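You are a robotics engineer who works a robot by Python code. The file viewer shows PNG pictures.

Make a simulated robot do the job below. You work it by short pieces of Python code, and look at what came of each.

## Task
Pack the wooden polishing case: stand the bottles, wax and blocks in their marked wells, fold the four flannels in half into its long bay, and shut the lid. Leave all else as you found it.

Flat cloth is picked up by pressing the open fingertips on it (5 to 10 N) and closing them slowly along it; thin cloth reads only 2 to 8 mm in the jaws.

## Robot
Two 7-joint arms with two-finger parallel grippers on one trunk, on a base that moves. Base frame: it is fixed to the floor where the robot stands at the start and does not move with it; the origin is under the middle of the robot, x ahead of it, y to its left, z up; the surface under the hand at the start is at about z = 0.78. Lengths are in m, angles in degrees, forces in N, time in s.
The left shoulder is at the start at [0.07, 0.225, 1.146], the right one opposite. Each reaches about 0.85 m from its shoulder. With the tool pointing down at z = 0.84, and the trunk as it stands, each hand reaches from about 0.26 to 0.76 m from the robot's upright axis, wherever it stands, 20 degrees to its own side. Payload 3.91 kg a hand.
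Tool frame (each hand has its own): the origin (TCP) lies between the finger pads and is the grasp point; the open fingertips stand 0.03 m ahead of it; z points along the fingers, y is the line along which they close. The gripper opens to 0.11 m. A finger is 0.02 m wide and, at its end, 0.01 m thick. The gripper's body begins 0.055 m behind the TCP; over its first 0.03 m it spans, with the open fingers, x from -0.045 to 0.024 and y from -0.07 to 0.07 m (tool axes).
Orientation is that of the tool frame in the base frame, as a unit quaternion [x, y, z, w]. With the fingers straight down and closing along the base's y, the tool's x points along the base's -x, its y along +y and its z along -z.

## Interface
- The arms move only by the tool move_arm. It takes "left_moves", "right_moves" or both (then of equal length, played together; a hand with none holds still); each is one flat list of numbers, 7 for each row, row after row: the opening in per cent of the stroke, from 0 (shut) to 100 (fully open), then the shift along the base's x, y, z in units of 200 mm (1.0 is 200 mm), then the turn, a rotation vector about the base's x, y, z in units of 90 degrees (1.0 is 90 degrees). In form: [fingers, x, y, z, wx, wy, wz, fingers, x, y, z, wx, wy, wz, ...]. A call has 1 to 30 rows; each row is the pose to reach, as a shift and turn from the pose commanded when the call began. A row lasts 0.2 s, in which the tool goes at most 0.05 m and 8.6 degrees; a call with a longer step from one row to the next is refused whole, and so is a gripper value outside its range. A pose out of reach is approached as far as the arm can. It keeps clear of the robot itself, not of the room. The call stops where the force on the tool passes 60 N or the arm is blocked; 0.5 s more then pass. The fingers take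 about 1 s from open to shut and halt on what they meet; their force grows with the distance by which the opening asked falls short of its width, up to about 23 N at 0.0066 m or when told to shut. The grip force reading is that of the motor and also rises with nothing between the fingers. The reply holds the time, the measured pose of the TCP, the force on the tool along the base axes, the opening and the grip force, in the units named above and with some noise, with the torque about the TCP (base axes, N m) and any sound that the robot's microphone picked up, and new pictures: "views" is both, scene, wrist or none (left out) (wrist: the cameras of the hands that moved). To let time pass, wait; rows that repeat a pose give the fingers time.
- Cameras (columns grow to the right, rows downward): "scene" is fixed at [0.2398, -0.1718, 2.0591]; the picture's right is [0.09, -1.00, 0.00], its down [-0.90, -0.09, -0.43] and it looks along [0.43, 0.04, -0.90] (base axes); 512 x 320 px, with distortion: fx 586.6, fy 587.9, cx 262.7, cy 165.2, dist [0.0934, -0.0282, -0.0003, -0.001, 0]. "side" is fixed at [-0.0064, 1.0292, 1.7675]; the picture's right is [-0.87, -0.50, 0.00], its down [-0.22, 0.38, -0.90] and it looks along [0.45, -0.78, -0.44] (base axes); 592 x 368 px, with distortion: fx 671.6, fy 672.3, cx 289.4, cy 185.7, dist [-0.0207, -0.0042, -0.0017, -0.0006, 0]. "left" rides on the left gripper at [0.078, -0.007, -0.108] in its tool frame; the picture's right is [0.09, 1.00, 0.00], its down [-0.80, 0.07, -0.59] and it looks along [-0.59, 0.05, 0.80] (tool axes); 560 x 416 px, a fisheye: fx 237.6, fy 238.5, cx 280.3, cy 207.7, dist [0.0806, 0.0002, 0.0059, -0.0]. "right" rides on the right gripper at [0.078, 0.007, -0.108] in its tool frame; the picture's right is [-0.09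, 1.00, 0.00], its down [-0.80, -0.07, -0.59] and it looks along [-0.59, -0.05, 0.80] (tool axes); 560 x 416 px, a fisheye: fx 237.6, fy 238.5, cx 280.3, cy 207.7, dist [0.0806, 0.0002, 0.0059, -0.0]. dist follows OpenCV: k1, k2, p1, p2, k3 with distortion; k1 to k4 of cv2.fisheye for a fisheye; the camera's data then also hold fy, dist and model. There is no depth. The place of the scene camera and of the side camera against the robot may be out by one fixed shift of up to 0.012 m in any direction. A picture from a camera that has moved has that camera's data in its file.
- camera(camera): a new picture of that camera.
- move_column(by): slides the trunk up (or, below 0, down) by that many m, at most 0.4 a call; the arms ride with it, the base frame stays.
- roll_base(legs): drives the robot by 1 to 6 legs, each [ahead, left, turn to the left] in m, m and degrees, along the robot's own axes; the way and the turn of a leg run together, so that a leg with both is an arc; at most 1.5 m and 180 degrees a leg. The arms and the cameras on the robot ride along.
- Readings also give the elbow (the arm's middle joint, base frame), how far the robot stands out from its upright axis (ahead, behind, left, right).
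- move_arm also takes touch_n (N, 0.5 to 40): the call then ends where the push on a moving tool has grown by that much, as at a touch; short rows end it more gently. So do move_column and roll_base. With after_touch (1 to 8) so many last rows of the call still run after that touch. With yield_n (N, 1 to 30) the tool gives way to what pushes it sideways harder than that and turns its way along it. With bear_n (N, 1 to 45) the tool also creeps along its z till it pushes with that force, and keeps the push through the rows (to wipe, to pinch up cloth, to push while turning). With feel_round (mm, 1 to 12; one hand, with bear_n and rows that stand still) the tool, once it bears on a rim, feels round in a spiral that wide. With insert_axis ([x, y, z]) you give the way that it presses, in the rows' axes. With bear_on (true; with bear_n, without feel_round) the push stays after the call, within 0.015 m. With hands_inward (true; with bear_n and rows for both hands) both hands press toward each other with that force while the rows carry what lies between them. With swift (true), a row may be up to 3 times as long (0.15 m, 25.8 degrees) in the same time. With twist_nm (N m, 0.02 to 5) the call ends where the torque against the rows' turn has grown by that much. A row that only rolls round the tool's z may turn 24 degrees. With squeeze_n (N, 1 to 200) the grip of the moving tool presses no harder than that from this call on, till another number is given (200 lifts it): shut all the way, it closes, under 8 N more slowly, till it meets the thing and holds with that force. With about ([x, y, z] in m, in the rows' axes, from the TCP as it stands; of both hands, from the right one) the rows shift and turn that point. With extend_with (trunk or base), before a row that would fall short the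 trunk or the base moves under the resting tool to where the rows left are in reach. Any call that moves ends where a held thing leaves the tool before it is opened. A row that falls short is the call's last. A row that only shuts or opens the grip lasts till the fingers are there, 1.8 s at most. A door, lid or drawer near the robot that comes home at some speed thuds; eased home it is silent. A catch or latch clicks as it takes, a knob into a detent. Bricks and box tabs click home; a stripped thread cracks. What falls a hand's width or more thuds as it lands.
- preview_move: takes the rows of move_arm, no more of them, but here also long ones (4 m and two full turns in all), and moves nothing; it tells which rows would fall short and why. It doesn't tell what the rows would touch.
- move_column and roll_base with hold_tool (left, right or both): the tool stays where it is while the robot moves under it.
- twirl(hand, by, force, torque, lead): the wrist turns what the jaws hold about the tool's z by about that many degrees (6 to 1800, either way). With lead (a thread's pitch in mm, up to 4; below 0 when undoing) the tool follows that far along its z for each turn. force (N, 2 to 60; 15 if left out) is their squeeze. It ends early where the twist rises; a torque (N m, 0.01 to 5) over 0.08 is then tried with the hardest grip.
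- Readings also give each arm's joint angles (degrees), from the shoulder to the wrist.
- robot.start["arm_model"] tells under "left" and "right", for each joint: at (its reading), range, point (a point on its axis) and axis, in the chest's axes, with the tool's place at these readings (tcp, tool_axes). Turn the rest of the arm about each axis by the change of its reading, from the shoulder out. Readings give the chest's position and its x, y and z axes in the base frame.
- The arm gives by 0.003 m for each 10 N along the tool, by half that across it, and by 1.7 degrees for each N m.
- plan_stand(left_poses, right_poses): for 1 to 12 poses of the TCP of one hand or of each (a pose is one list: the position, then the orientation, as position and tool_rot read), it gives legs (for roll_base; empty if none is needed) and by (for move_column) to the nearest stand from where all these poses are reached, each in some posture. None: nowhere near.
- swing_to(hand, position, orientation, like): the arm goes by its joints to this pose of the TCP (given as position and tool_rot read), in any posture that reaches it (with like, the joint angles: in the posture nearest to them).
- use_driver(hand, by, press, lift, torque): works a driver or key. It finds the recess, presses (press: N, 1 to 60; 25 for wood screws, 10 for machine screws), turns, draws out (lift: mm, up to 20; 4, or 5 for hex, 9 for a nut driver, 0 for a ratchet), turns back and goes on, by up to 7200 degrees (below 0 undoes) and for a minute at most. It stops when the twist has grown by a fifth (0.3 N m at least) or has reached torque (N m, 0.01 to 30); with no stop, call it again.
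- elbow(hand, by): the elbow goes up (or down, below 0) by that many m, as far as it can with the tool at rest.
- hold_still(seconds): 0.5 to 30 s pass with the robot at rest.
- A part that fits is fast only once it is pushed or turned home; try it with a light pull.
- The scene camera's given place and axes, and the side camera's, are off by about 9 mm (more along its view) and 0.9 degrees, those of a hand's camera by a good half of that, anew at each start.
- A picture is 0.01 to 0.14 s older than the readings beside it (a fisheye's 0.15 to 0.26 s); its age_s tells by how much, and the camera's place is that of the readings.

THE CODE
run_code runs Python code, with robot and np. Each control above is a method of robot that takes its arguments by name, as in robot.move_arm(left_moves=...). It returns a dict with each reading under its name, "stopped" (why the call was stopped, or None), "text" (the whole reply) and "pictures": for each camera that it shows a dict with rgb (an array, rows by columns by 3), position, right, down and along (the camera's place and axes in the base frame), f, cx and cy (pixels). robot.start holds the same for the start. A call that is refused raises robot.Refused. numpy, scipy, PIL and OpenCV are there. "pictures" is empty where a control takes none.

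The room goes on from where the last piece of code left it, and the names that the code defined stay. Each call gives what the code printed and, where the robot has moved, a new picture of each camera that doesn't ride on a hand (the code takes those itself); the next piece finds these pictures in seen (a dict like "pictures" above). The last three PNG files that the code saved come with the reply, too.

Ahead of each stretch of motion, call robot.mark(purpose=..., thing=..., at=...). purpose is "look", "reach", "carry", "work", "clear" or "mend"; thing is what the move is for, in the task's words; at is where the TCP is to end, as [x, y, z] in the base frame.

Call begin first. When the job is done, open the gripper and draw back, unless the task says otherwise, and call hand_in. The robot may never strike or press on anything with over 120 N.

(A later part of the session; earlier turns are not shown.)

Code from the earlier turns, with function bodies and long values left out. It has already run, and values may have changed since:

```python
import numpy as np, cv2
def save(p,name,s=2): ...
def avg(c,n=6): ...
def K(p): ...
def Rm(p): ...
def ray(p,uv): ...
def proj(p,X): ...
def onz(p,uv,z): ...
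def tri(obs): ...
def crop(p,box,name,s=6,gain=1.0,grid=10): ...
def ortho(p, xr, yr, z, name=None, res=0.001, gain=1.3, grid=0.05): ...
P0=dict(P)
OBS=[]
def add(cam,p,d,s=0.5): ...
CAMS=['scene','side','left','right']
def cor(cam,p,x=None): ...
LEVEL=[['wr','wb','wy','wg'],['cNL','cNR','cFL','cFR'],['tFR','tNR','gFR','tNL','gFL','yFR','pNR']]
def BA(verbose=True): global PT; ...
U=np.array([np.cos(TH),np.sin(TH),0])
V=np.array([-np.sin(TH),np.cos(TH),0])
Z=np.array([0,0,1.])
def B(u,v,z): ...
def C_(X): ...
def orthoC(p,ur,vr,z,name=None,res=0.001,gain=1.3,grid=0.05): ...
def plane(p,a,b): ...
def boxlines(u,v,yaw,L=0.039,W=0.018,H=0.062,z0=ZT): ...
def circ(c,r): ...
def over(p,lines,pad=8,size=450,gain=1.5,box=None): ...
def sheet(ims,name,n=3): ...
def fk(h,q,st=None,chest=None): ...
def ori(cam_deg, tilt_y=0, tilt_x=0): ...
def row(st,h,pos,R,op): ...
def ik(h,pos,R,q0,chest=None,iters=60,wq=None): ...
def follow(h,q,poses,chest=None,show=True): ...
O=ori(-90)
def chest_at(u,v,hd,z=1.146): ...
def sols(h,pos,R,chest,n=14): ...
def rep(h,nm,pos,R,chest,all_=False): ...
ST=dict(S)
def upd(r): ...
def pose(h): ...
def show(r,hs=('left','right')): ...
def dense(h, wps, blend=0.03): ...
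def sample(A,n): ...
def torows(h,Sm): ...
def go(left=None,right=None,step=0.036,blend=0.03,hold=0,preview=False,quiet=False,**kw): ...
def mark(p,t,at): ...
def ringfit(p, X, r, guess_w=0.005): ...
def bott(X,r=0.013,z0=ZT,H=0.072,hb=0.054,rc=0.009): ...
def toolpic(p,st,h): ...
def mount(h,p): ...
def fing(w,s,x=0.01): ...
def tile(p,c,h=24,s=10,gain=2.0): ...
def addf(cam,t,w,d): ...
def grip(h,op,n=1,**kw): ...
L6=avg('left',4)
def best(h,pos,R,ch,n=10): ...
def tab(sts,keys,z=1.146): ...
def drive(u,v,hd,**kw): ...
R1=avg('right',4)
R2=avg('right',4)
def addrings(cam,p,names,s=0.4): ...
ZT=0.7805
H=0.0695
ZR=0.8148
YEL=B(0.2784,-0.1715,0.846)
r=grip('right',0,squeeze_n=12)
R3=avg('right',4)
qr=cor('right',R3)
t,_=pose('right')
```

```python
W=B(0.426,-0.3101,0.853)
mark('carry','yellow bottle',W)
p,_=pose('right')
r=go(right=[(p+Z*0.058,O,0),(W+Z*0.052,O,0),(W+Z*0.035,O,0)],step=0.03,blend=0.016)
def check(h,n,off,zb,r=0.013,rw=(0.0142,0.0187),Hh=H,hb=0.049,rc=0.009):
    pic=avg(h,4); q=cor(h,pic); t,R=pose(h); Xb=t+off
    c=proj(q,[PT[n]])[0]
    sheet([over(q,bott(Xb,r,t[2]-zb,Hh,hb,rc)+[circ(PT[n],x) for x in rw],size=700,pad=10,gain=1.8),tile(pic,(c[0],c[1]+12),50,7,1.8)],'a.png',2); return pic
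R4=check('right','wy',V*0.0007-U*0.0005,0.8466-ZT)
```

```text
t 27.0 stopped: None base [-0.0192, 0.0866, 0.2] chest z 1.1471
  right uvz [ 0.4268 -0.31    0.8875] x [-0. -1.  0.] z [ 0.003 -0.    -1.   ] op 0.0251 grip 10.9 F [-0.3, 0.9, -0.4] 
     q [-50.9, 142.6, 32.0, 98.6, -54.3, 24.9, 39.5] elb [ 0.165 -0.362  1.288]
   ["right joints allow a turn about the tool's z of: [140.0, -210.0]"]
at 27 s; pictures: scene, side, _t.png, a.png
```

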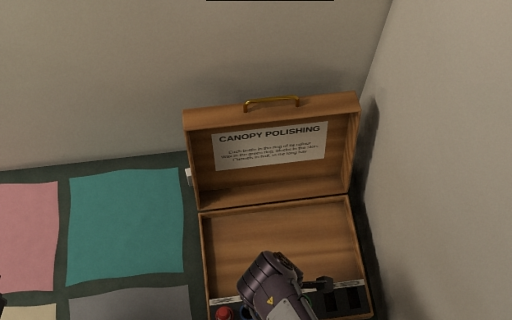

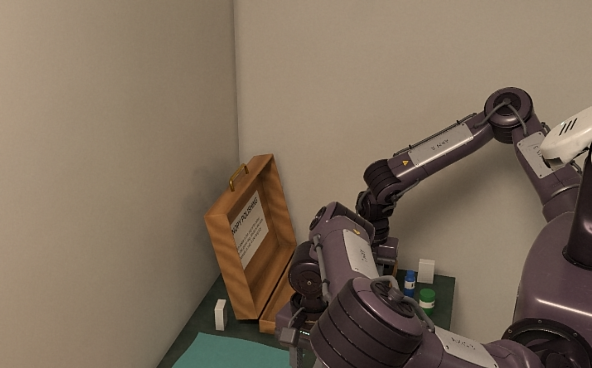

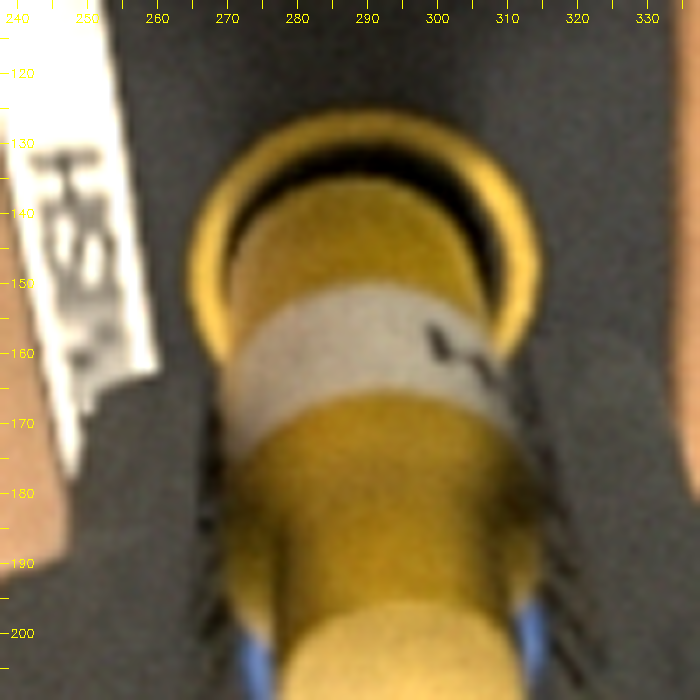

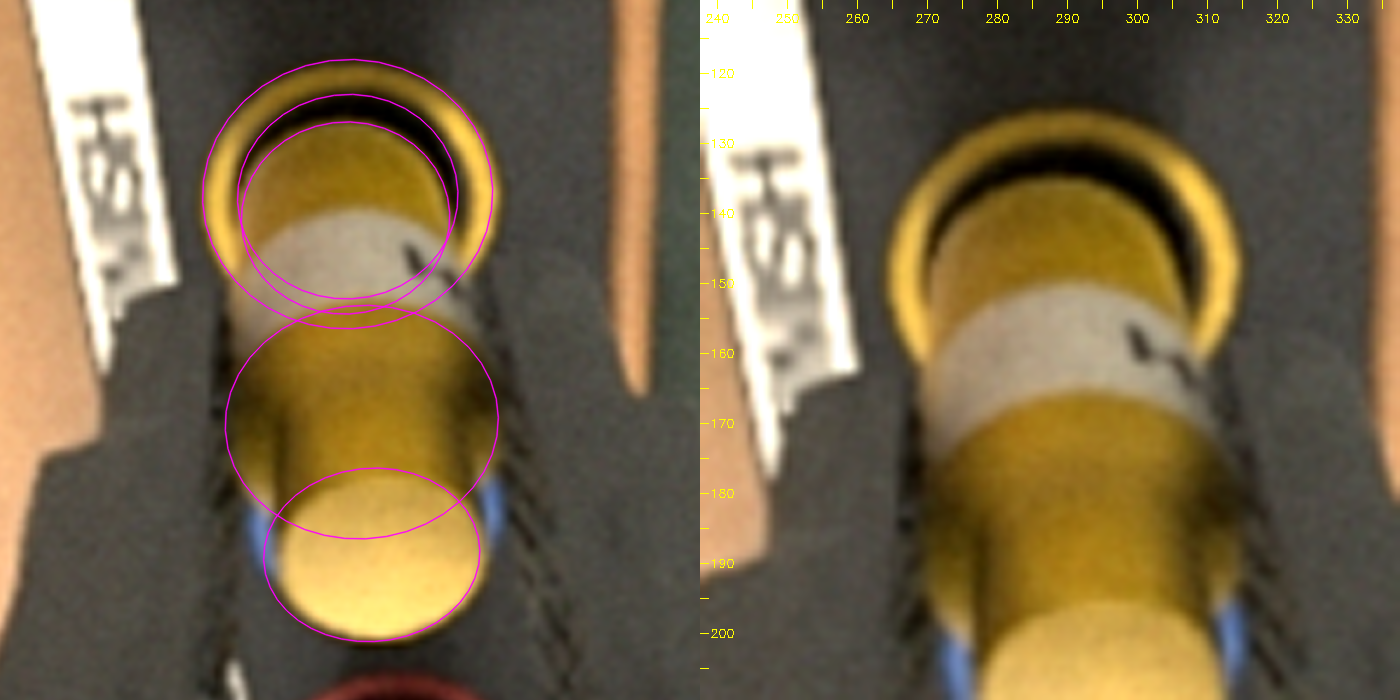

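```python
def seat(h,du,dv,zend,R=None,op=0):
    t,R0=pose(h); R=R or R0; p=t+U*du+V*dv
    return go(**{h:[(p-Z*0.003,R,op),(np.array([p[0],p[1],zend]),R,op)]},step=0.006,blend=0.002,touch_n=6)
r=seat('right',-0.0011,0.0003,0.849,O)
```

```text
t 29.3 stopped: stopped in row 7 (right hand): the force on the tool changed by as much as was asked; the commanded pose now lies on the row's line, as far along as the tool got base [-0.0192, 0.0866, 0.2] chest z 1.1471
  right uvz [ 0.426  -0.3096  0.854 ] x [-0.003 -1.     0.   ] z [ 0.003 -0.    -1.   ] op 0.0251 grip 11.1 F [-0.6, 0.2, -0.1] 
     q [-55.3, 142.9, 31.5, 97.7, -51.1, 22.0, 40.3] elb [ 0.177 -0.364  1.273]
   ["right joints allow a turn about the tool's z of: [140.0, -210.0]", "stopped in row 7 (right hand): the force on the tool changed by as much as was asked; the commanded pose now lies on the row's line, as far along as the tool got"]
at 29 s; pictures: scene, side
```

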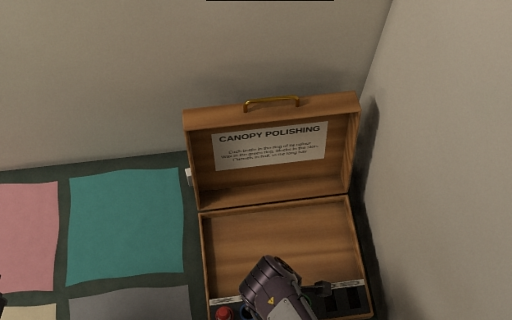

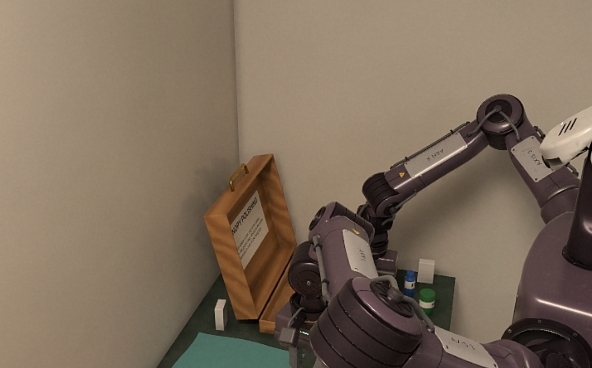

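```python
p,_=pose('right'); mark('clear','yellow bottle',p+Z*0.055)
r=grip('right',0.044)
BLU=B(0.3433,-0.4114,0.846); mark('reach','blue bottle',BLU)
r=go(right=[(p+Z*0.06,O,0.044),(BLU+Z*0.065,O,0.046),(BLU,O,0.046)],step=0.03,blend=0.016)
R5=avg('right',3); qr=cor('right',R5); t,_=pose('right')
sheet([over(qr,bott(t,0.013,ZT,H,0.049),size=600,gain=2),tile(R5,(290,185),60,5,2)],'b.png',2)
```

```text
t 32.5 stopped: None base [-0.0192, 0.0867, 0.2] chest z 1.147
  right uvz [ 0.3432 -0.4115  0.8458] x [ 0.001 -1.    -0.004] z [-0.008  0.004 -1.   ] op 0.047 grip 0.1 F [-0.7, 0.0, 0.3] 
     q [-45.8, 124.4, 20.6, 100.8, -56.0, 17.5, 21.7] elb [ 0.089 -0.415  1.256]
   ["right joints allow a turn about the tool's z of: [150.0, -210.0]"]
at 32 s; pictures: scene, side, _t.png, b.png
```

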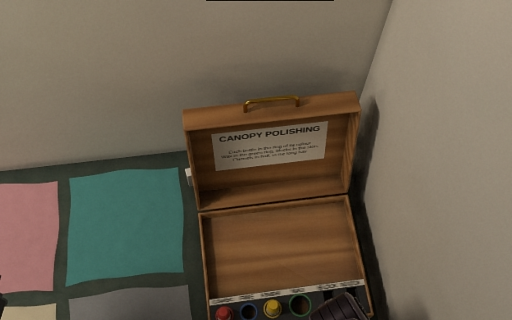

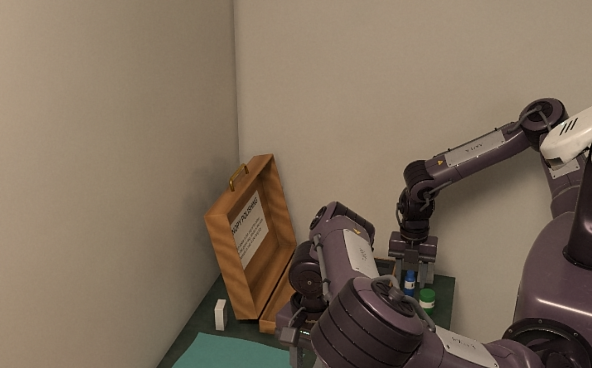

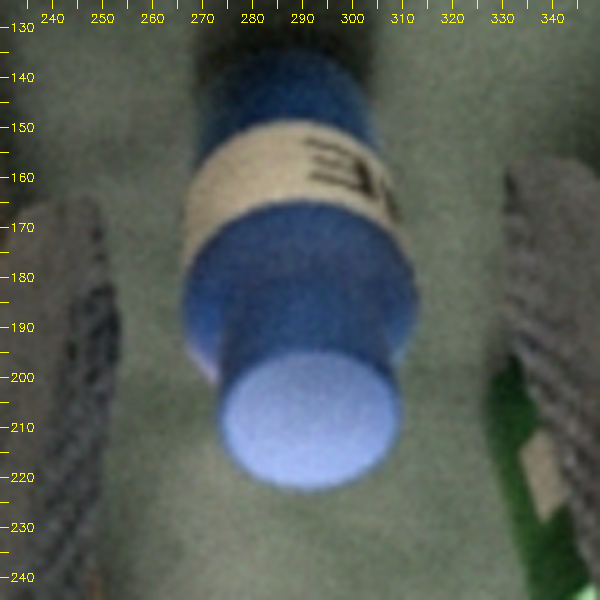

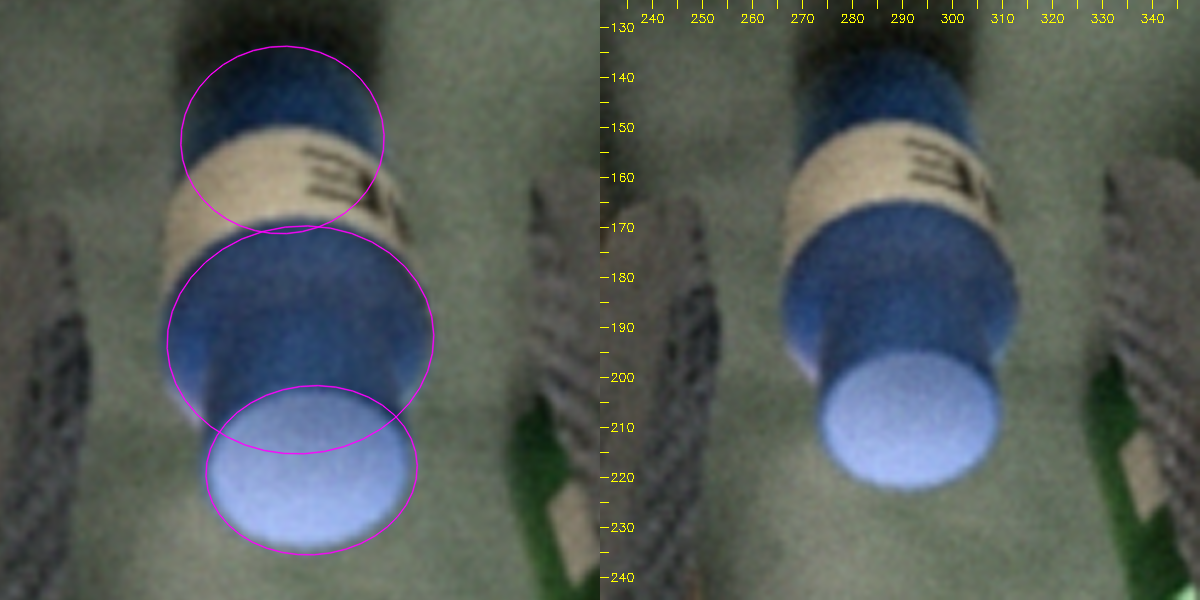

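```python
r=grip('right',0,squeeze_n=12); print(r['right_opening'],r['right_grasp_force'])
zb=ST['right_position'][2]-ZT
W=B(0.4255,-0.2596,0.853); mark('carry','blue bottle',W)
p,_=pose('right')
r=go(right=[(p+Z*0.06,O,0),(B(0.375,-0.265,0.906),O,0),(W+Z*0.048,O,0),(W+Z*0.035,O,0)],step=0.03,blend=0.016)
R6=check('right','wb',V*0.0003-U*0.0005,zb)
```

```text
0.0251 11.0
t 36.9 stopped: None base [-0.0192, 0.0866, 0.2] chest z 1.1473
  right uvz [ 0.4261 -0.2592  0.8882] x [ 0.001 -1.     0.   ] z [ 0.003 -0.    -1.   ] op 0.0251 grip 11.4 F [-0.8, -0.4, 0.2] 
     q [-52.9, 144.7, 38.1, 102.7, -56.1, 22.6, 46.4] elb [ 0.178 -0.354  1.287]
   ["right joints allow a turn about the tool's z of: [130.0, -220.0]"]
at 37 s; pictures: scene, side, _t.png, a.png
```

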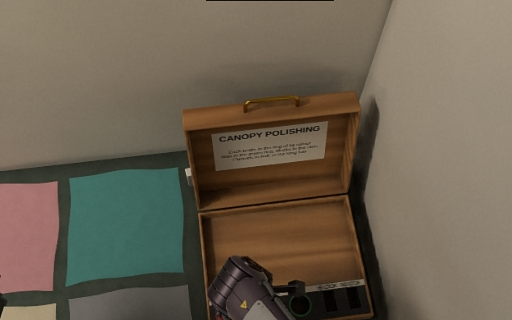

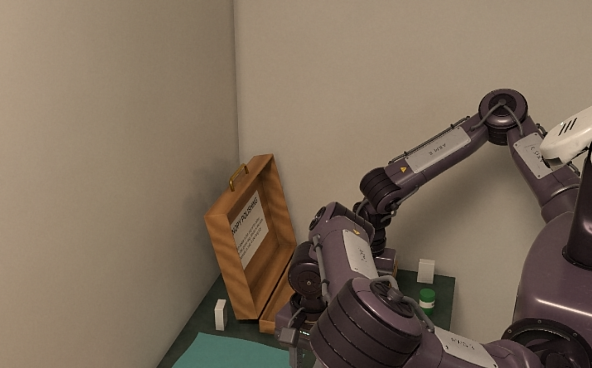

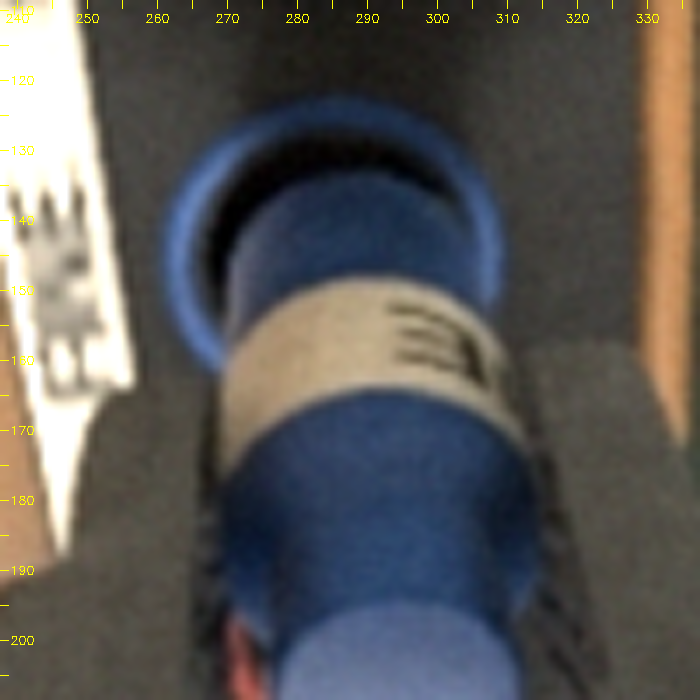

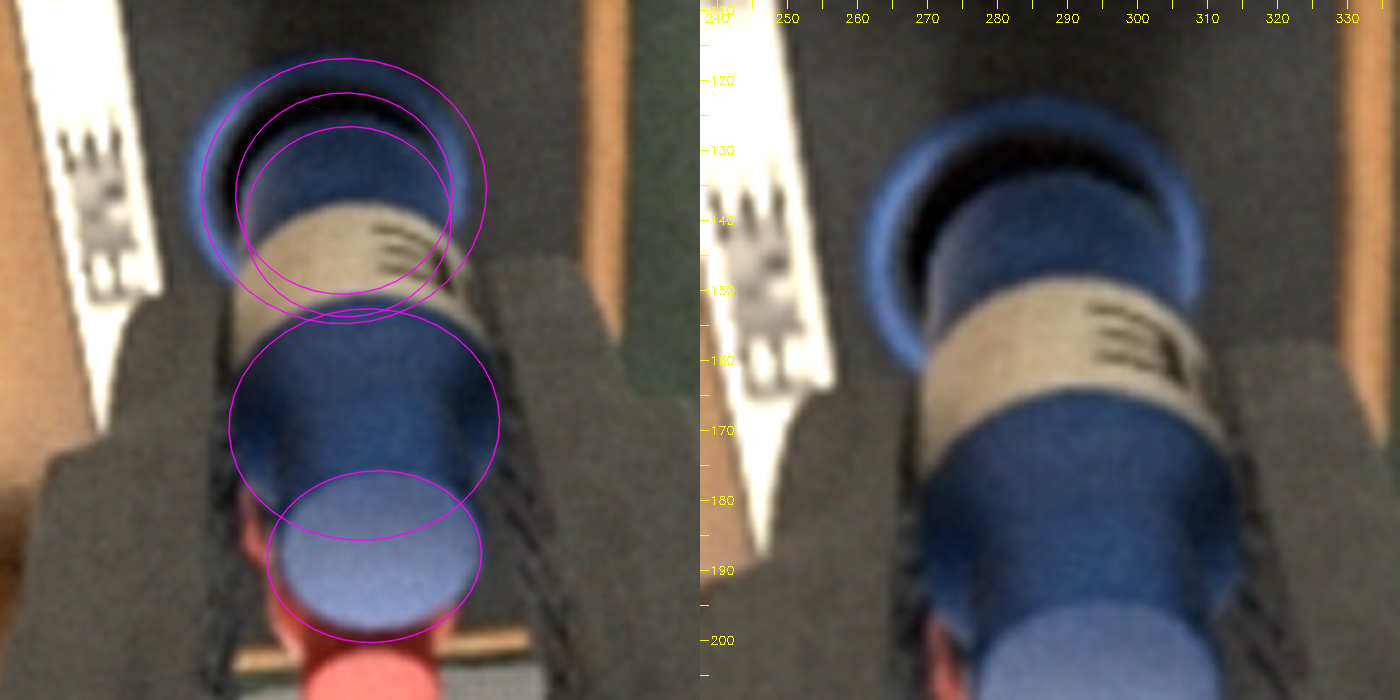

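```python
r=seat('right',0.0018,0.0003,0.849,O)
```

```text
t 39.2 stopped: stopped in row 7 (right hand): the force on the tool changed by as much as was asked; the commanded pose now lies on the row's line, as far along as the tool got base [-0.0192, 0.0866, 0.2] chest z 1.1472
  right uvz [ 0.4276 -0.2591  0.8536] x [ 0.001 -1.     0.   ] z [ 0.003 -0.    -1.   ] op 0.0251 grip 10.9 F [0.0, -0.2, -0.2] 
     q [-57.5, 145.7, 37.2, 101.1, -52.7, 19.6, 46.8] elb [ 0.191 -0.354  1.271]
   ["right joints allow a turn about the tool's z of: [130.0, -220.0]", "stopped in row 7 (right hand): the force on the tool changed by as much as was asked; the commanded pose now lies on the row's line, as far along as the tool got"]
at 39 s; pictures: scene, side
```

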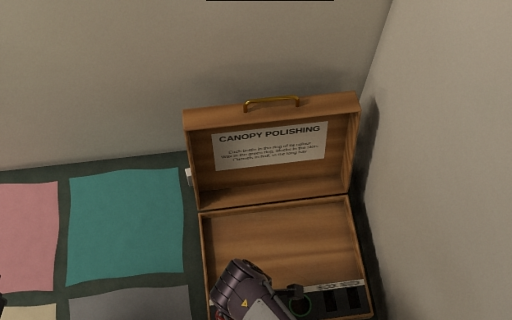

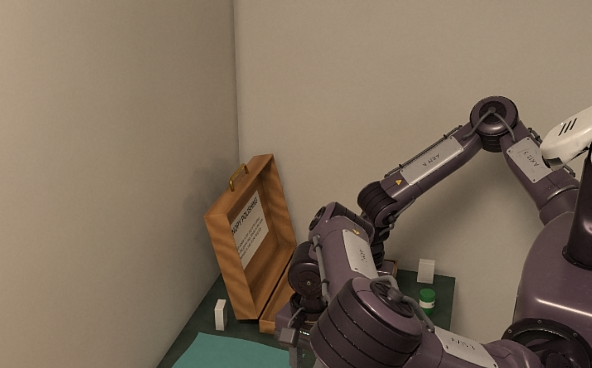

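```python
p,_=pose('right'); mark('clear','blue bottle',p+Z*0.055)
r=grip('right',0.044)
WAX=B(0.2971,-0.3576,0.8425); mark('reach','wax',WAX)
r=go(right=[(p+Z*0.06,O,0.044),(WAX+Z*0.065,O,0.058),(WAX,O,0.058)],step=0.03,blend=0.016)
R7=avg('right',3); qr=cor('right',R7); t,_=pose('right')
sheet([over(qr,bott(t,0.018,ZT,0.055,0.04,0.0185),size=600,gain=2),tile(R7,(290,185),60,5,2)],'b.png',2)
```

```text
t 42.6 stopped: None base [-0.0192, 0.0867, 0.2] chest z 1.1469
  right uvz [ 0.2962 -0.3579  0.8417] x [-0.003 -1.    -0.002] z [-0.004  0.002 -1.   ] op 0.0577 grip 0.0 F [-1.1, -0.5, 0.2] 
     q [-41.4, 114.9, 22.4, 115.9, -62.7, 7.6, 27.3] elb [ 0.047 -0.431  1.235]
   ["right joints allow a turn about the tool's z of: [150.0, -210.0]"]
at 43 s; pictures: scene, side, _t.png, b.png
```

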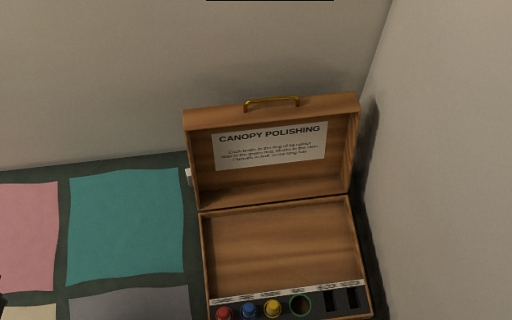

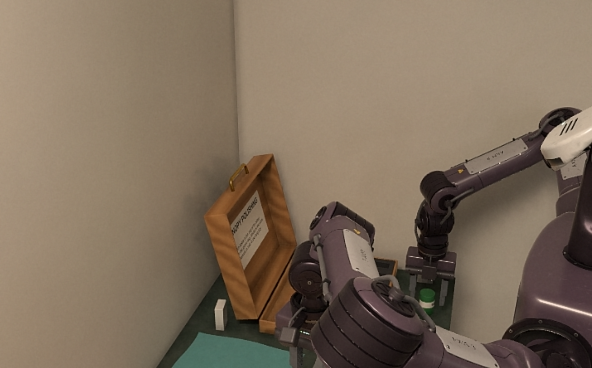

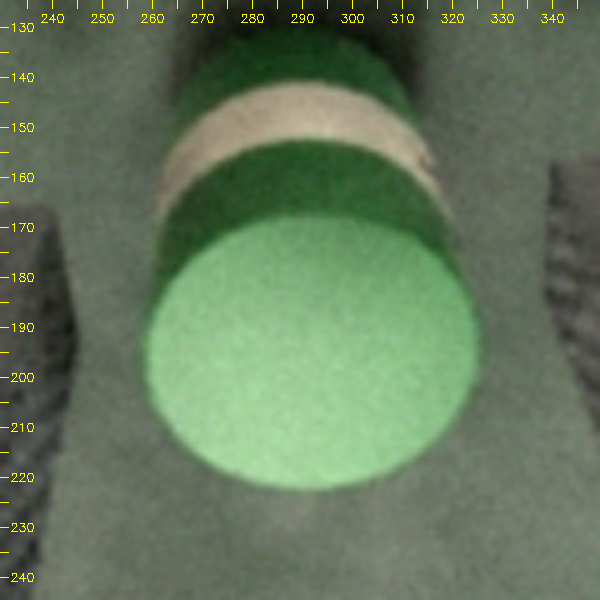

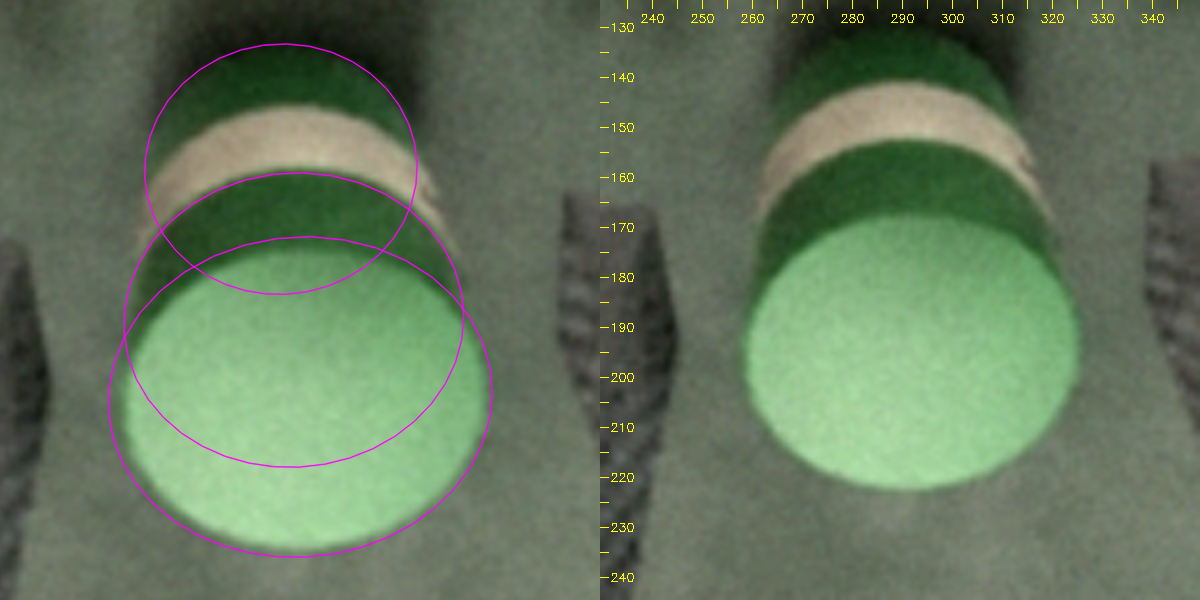

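```python
r=grip('right',0,squeeze_n=12); print(r['right_opening'],r['right_grasp_force'])
zb=ST['right_position'][2]-ZT
W=B(0.4262,-0.3677,0.849); mark('carry','wax',W)
p,_=pose('right')
r=go(right=[(p+Z*0.056,O,0),(W+Z*0.05,O,0),(W+Z*0.034,O,0)],step=0.03,blend=0.016)
R8=check('right','wg',V*0.0005-U*0.0005,zb,r=0.018,rw=(0.0193,0.024),Hh=0.055,hb=0.04,rc=0.018)
```

```text
0.0353 10.1
t 46.8 stopped: None base [-0.0192, 0.0867, 0.2] chest z 1.1469
  right uvz [ 0.426  -0.368   0.8831] x [-0.003 -1.    -0.001] z [ 0.002  0.001 -1.   ] op 0.0353 grip 11.4 F [0.9, -0.2, -0.2] 
     q [-53.4, 137.3, 32.4, 91.4, -58.3, 25.1, 28.5] elb [ 0.153 -0.382  1.269]
   ["right joints allow a turn about the tool's z of: [150.0, -210.0]"]
at 47 s; pictures: scene, side, _t.png, a.png
```

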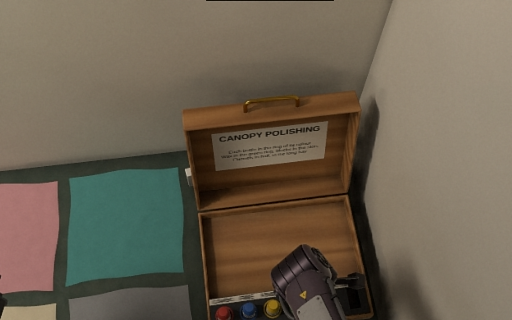

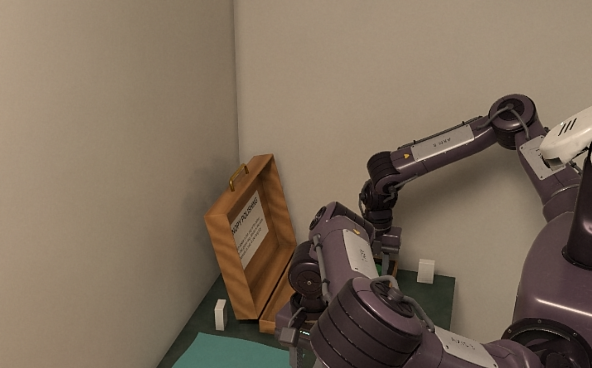

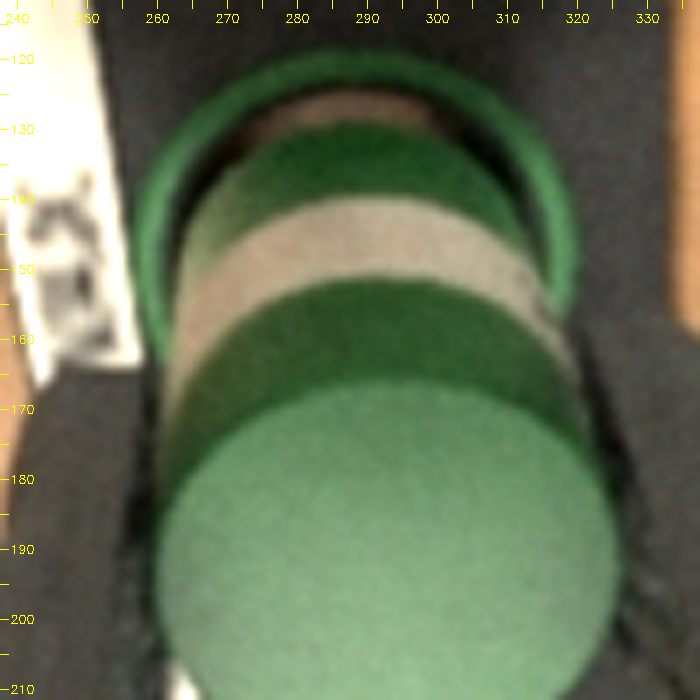

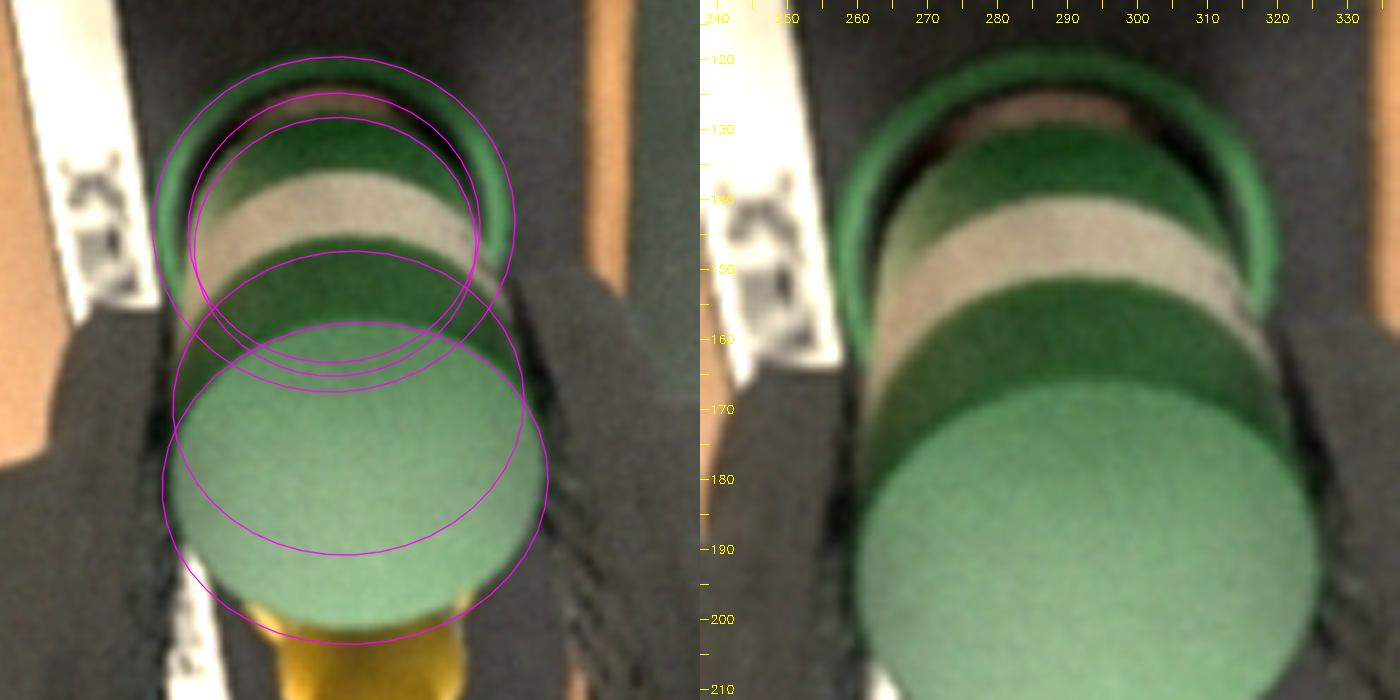

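```python
r=seat('right',0.0,0.0007,0.845,O)
R9=avg('right',4)
Q={c:cor(c,P0[c]) for c in CAMS}; q1r=cor('right',R1)
orthoC(q1r,(0.37,0.48),(-0.54,-0.38),ZR,'a.png',0.0002,2.2,0.01)
LA=boxlines(0.3095,-0.4915,4,0.04,0.018,0.06,ZT); LB=boxlines(0.749,-0.178,-80.5,0.04,0.018,0.06,ZT)
sheet([over(q,LA) for q in(Q['side'],q1r,Q['right'],Q['left'])]+[over(q,LB) for q in(Q['side'],Q['left'],Q['scene'],cor('left',L6))],'b.png',4)
save(R9,'c.png')
```

```text
t 49.0 stopped: stopped in row 7 (right hand): the force on the tool changed by as much as was asked; the commanded pose now lies on the row's line, as far along as the tool got base [-0.0192, 0.0866, 0.2] chest z 1.1468
  right uvz [ 0.4262 -0.3671  0.85  ] x [ 0.007 -1.     0.   ] z [ 0.  0. -1.] op 0.0354 grip 10.8 F [-0.3, 0.6, -0.3] 
     q [-57.8, 137.9, 32.1, 90.4, -54.6, 22.9, 29.1] elb [ 0.163 -0.383  1.255]
   ["right joints allow a turn about the tool's z of: [150.0, -210.0]", "stopped in row 7 (right hand): the force on the tool changed by as much as was asked; the commanded pose now lies on the row's line, as far along as the tool got"]
at 49 s; pictures: scene, side, a.png, b.png, c.png
```

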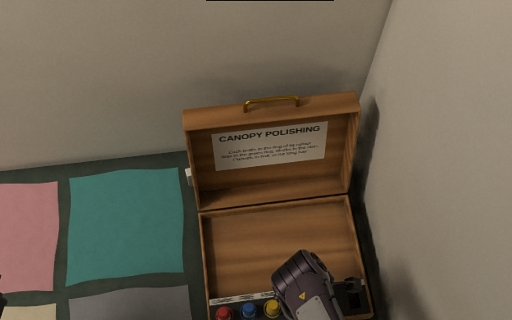

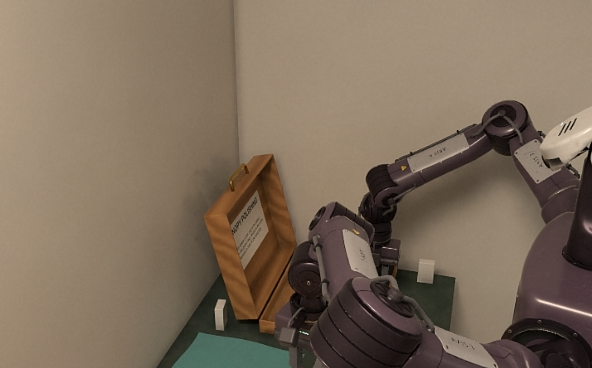

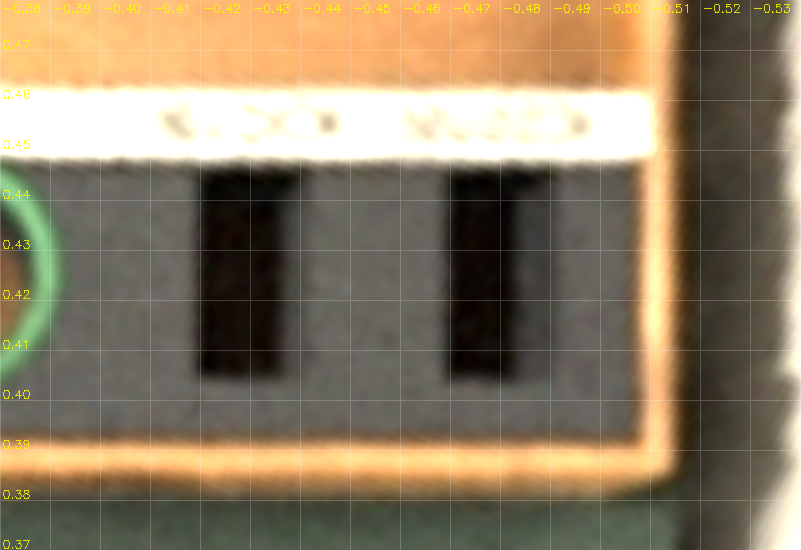

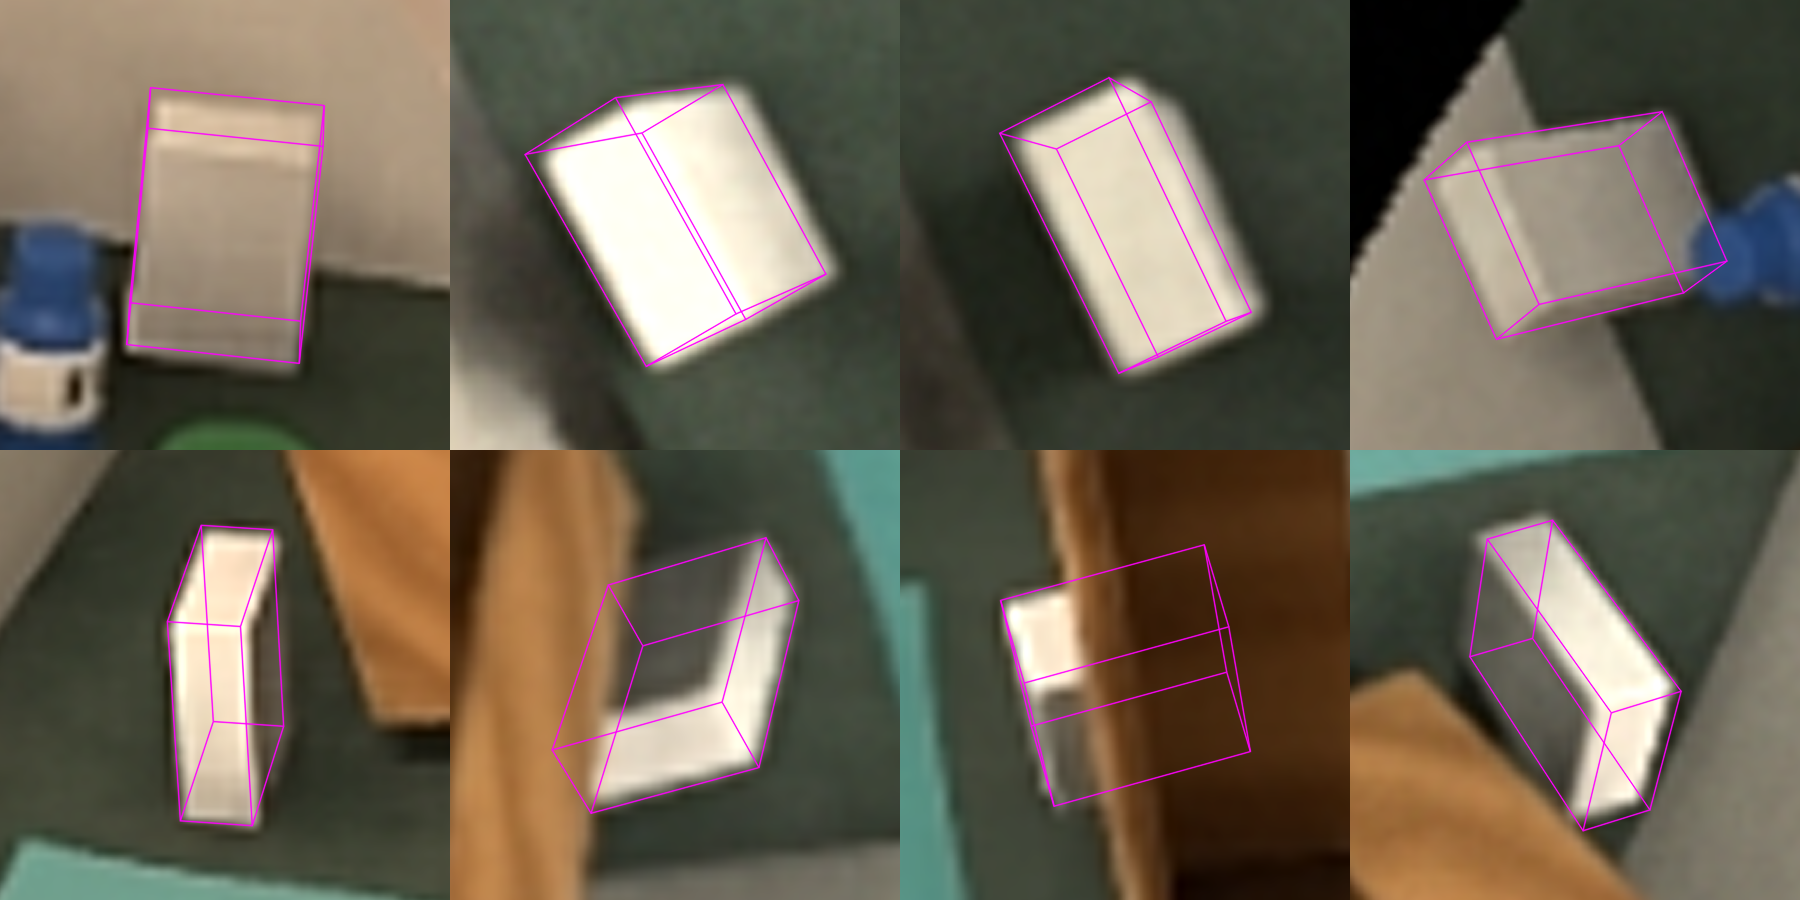

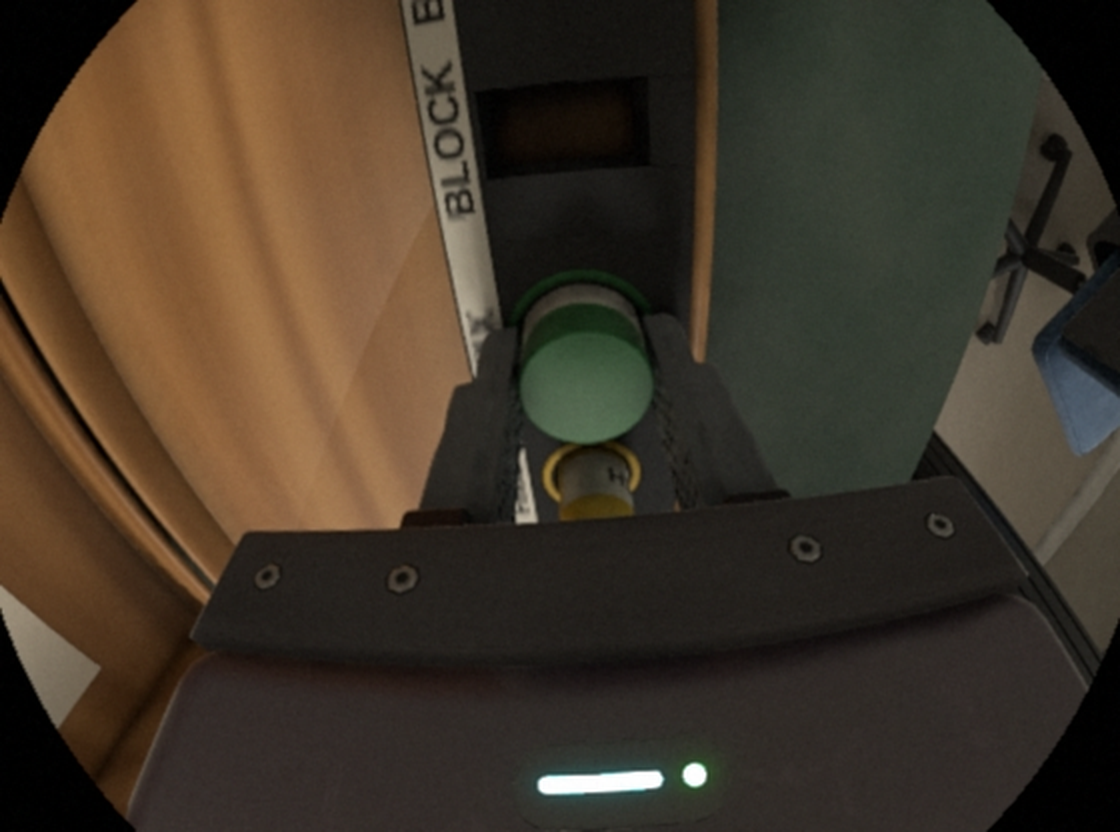

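```python
p,_=pose('right'); mark('clear','wax',p+Z*0.05)
r=grip('right',0.056)
OA=ori(-85.5,28); GA=B(0.3097-0.0007,-0.4897+0.0085,0.8432); mark('reach','block',GA)
r=go(right=[(p+Z*0.055,O,0.058),(GA+Z*0.06,OA,0.06),(GA+Z*0.04,OA,0.06)],step=0.03,blend=0.016)
R10=avg('right',4); qr=cor('right',R10)
LA=boxlines(0.3097,-0.4897,4.5,0.039,0.018,0.058,ZT); c=proj(qr,[B(0.3097,-0.4897,0.82)])[0]
sheet([over(qr,LA,size=700,gain=1.2),tile(R10,c,50,7,1.2)],'b.png',2); save(R10,'a.png')
```

```text
t 52.0 stopped: None base [-0.0191, 0.0867, 0.2] chest z 1.1468
  right uvz [ 0.3095 -0.4809  0.8834] x [ 0.064 -0.88   0.47 ] z [ 0.033 -0.469 -0.883] op 0.0594 grip 0.0 F [-1.6, -1.1, -0.2] 
     q [-34.9, 125.3, 11.4, 111.1, -64.1, -9.4, 22.3] elb [ 0.068 -0.409  1.28 ]
   ["right joints allow a turn about the tool's z of: [150.0, -200.0]"]
at 52 s; pictures: scene, side, _t.png, b.png, a.png
```

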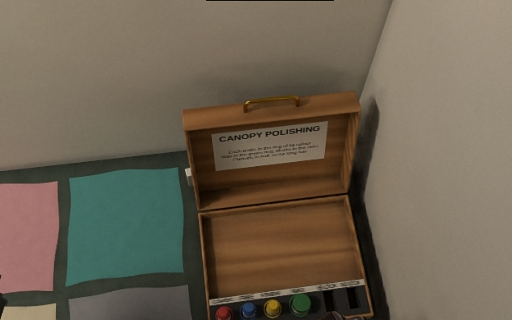

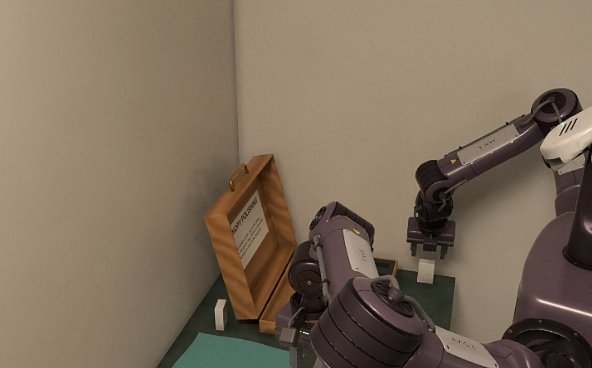

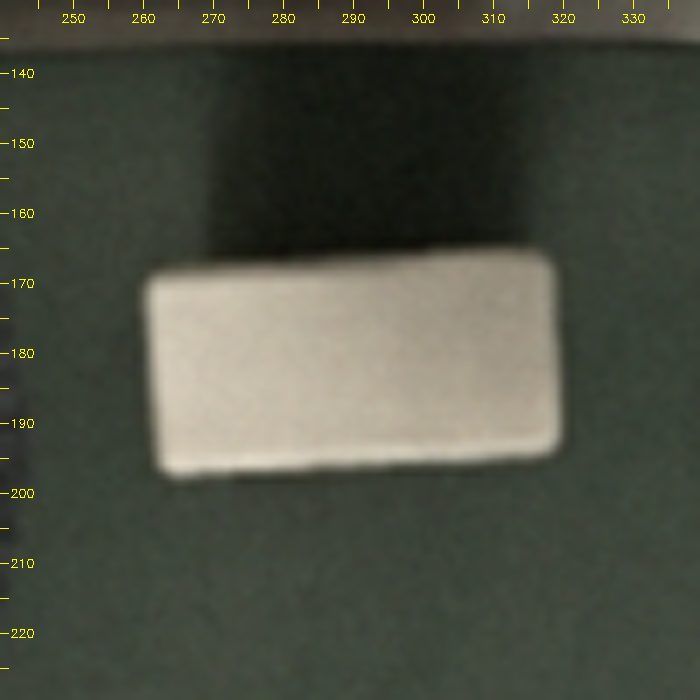

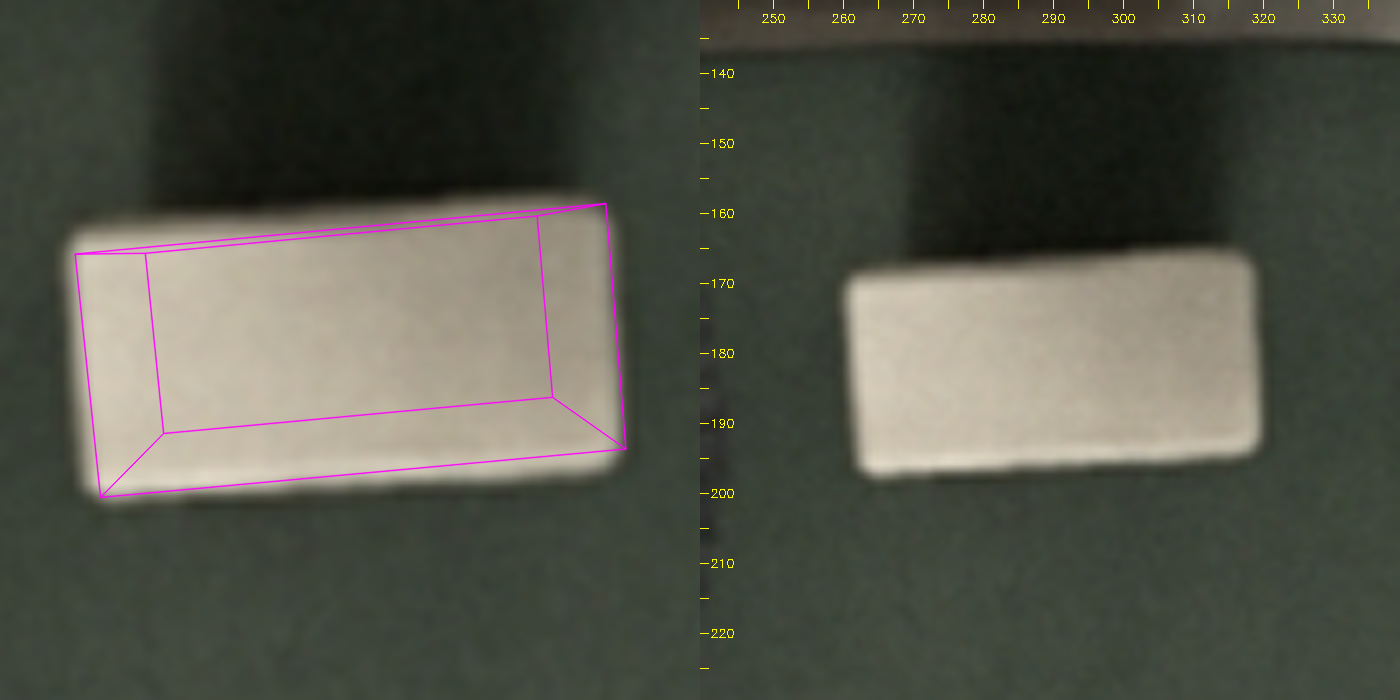

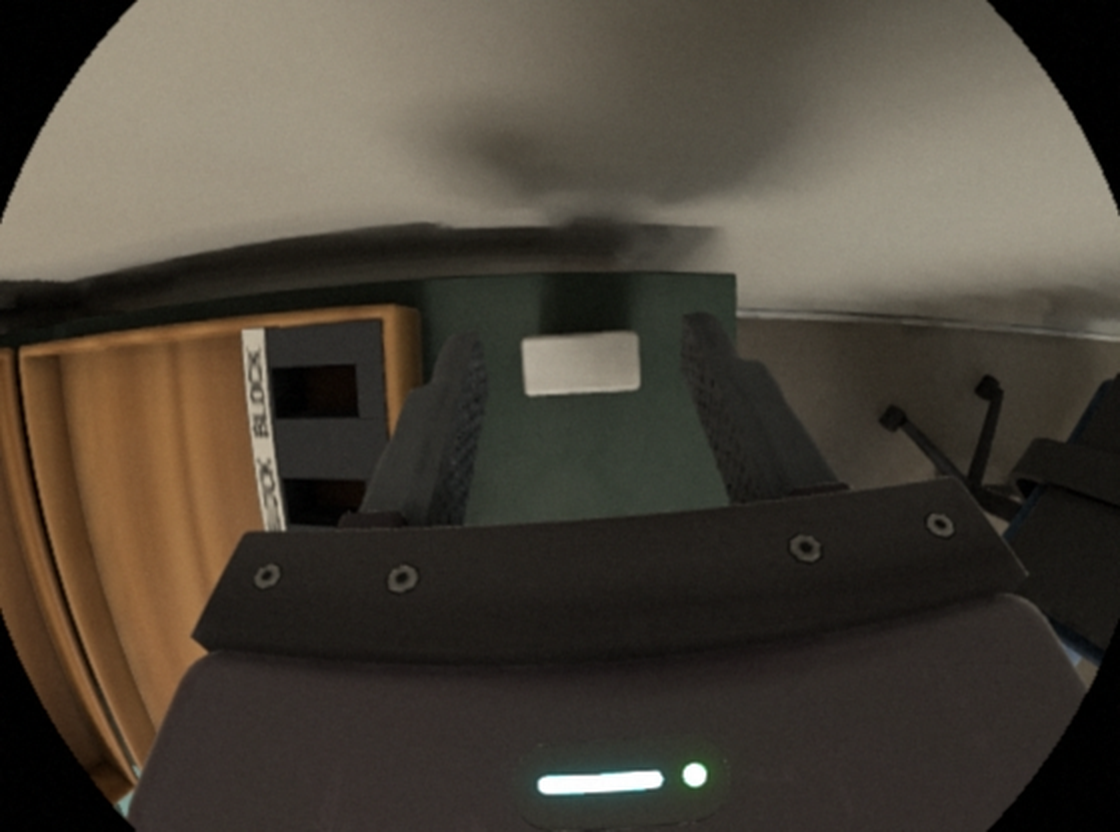

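```python
def rect(q,uvs,z):
    X=C_(onz(q,uvs,z)); c=X.mean(0); e=((X[0]-X[1])+(X[3]-X[2]))/2; f=((X[3]-X[0])+(X[2]-X[1]))/2
    print('centre',c.round(4),'L %.4f W %.4f yaw %.1f / %.1f'%(np.linalg.norm(e),np.linalg.norm(f),np.degrees(np.arctan2(e[1],e[0])),np.degrees(np.arctan2(f[1],f[0]))-90)); return c
c=rect(qr,[(260.0,167.7),(318.7,164.4),(319.9,194.5),(261.9,197.8)],0.8385)
OA=ori(-88,28); GA=B(c[0]-0.0003,c[1]+0.0085,0.8432)
r=go(right=[(GA,OA,0.06)],step=0.025,quiet=True)
r=grip('right',0,squeeze_n=12); show(r,['right'])
R11=avg('right',4); qr=cor('right',R11); c=proj(qr,[B(0.3097,-0.4897,0.84)])[0]
sheet([tile(R11,c,60,7,1.2)],'b.png',1)
```

```text
centre [ 0.3101 -0.4901  0.8385] L 0.0401 W 0.0206 yaw 2.4 / 2.1
t 54.3 stopped: None base [-0.0192, 0.0867, 0.2] chest z 1.1468
  right uvz [ 0.3095 -0.4815  0.8427] x [ 0.033 -0.881  0.472] z [ 0.022 -0.472 -0.882] op 0.0396 grip 10.6 F [-1.5, -1.4, -0.6] 
     q [-43.8, 126.3, 13.0, 108.5, -59.8, -12.3, 25.7] elb [ 0.09  -0.411  1.264]
   ["right joints allow a turn about the tool's z of: [150.0, -200.0]"]
at 54 s; pictures: scene, side, _t.png, b.png
```

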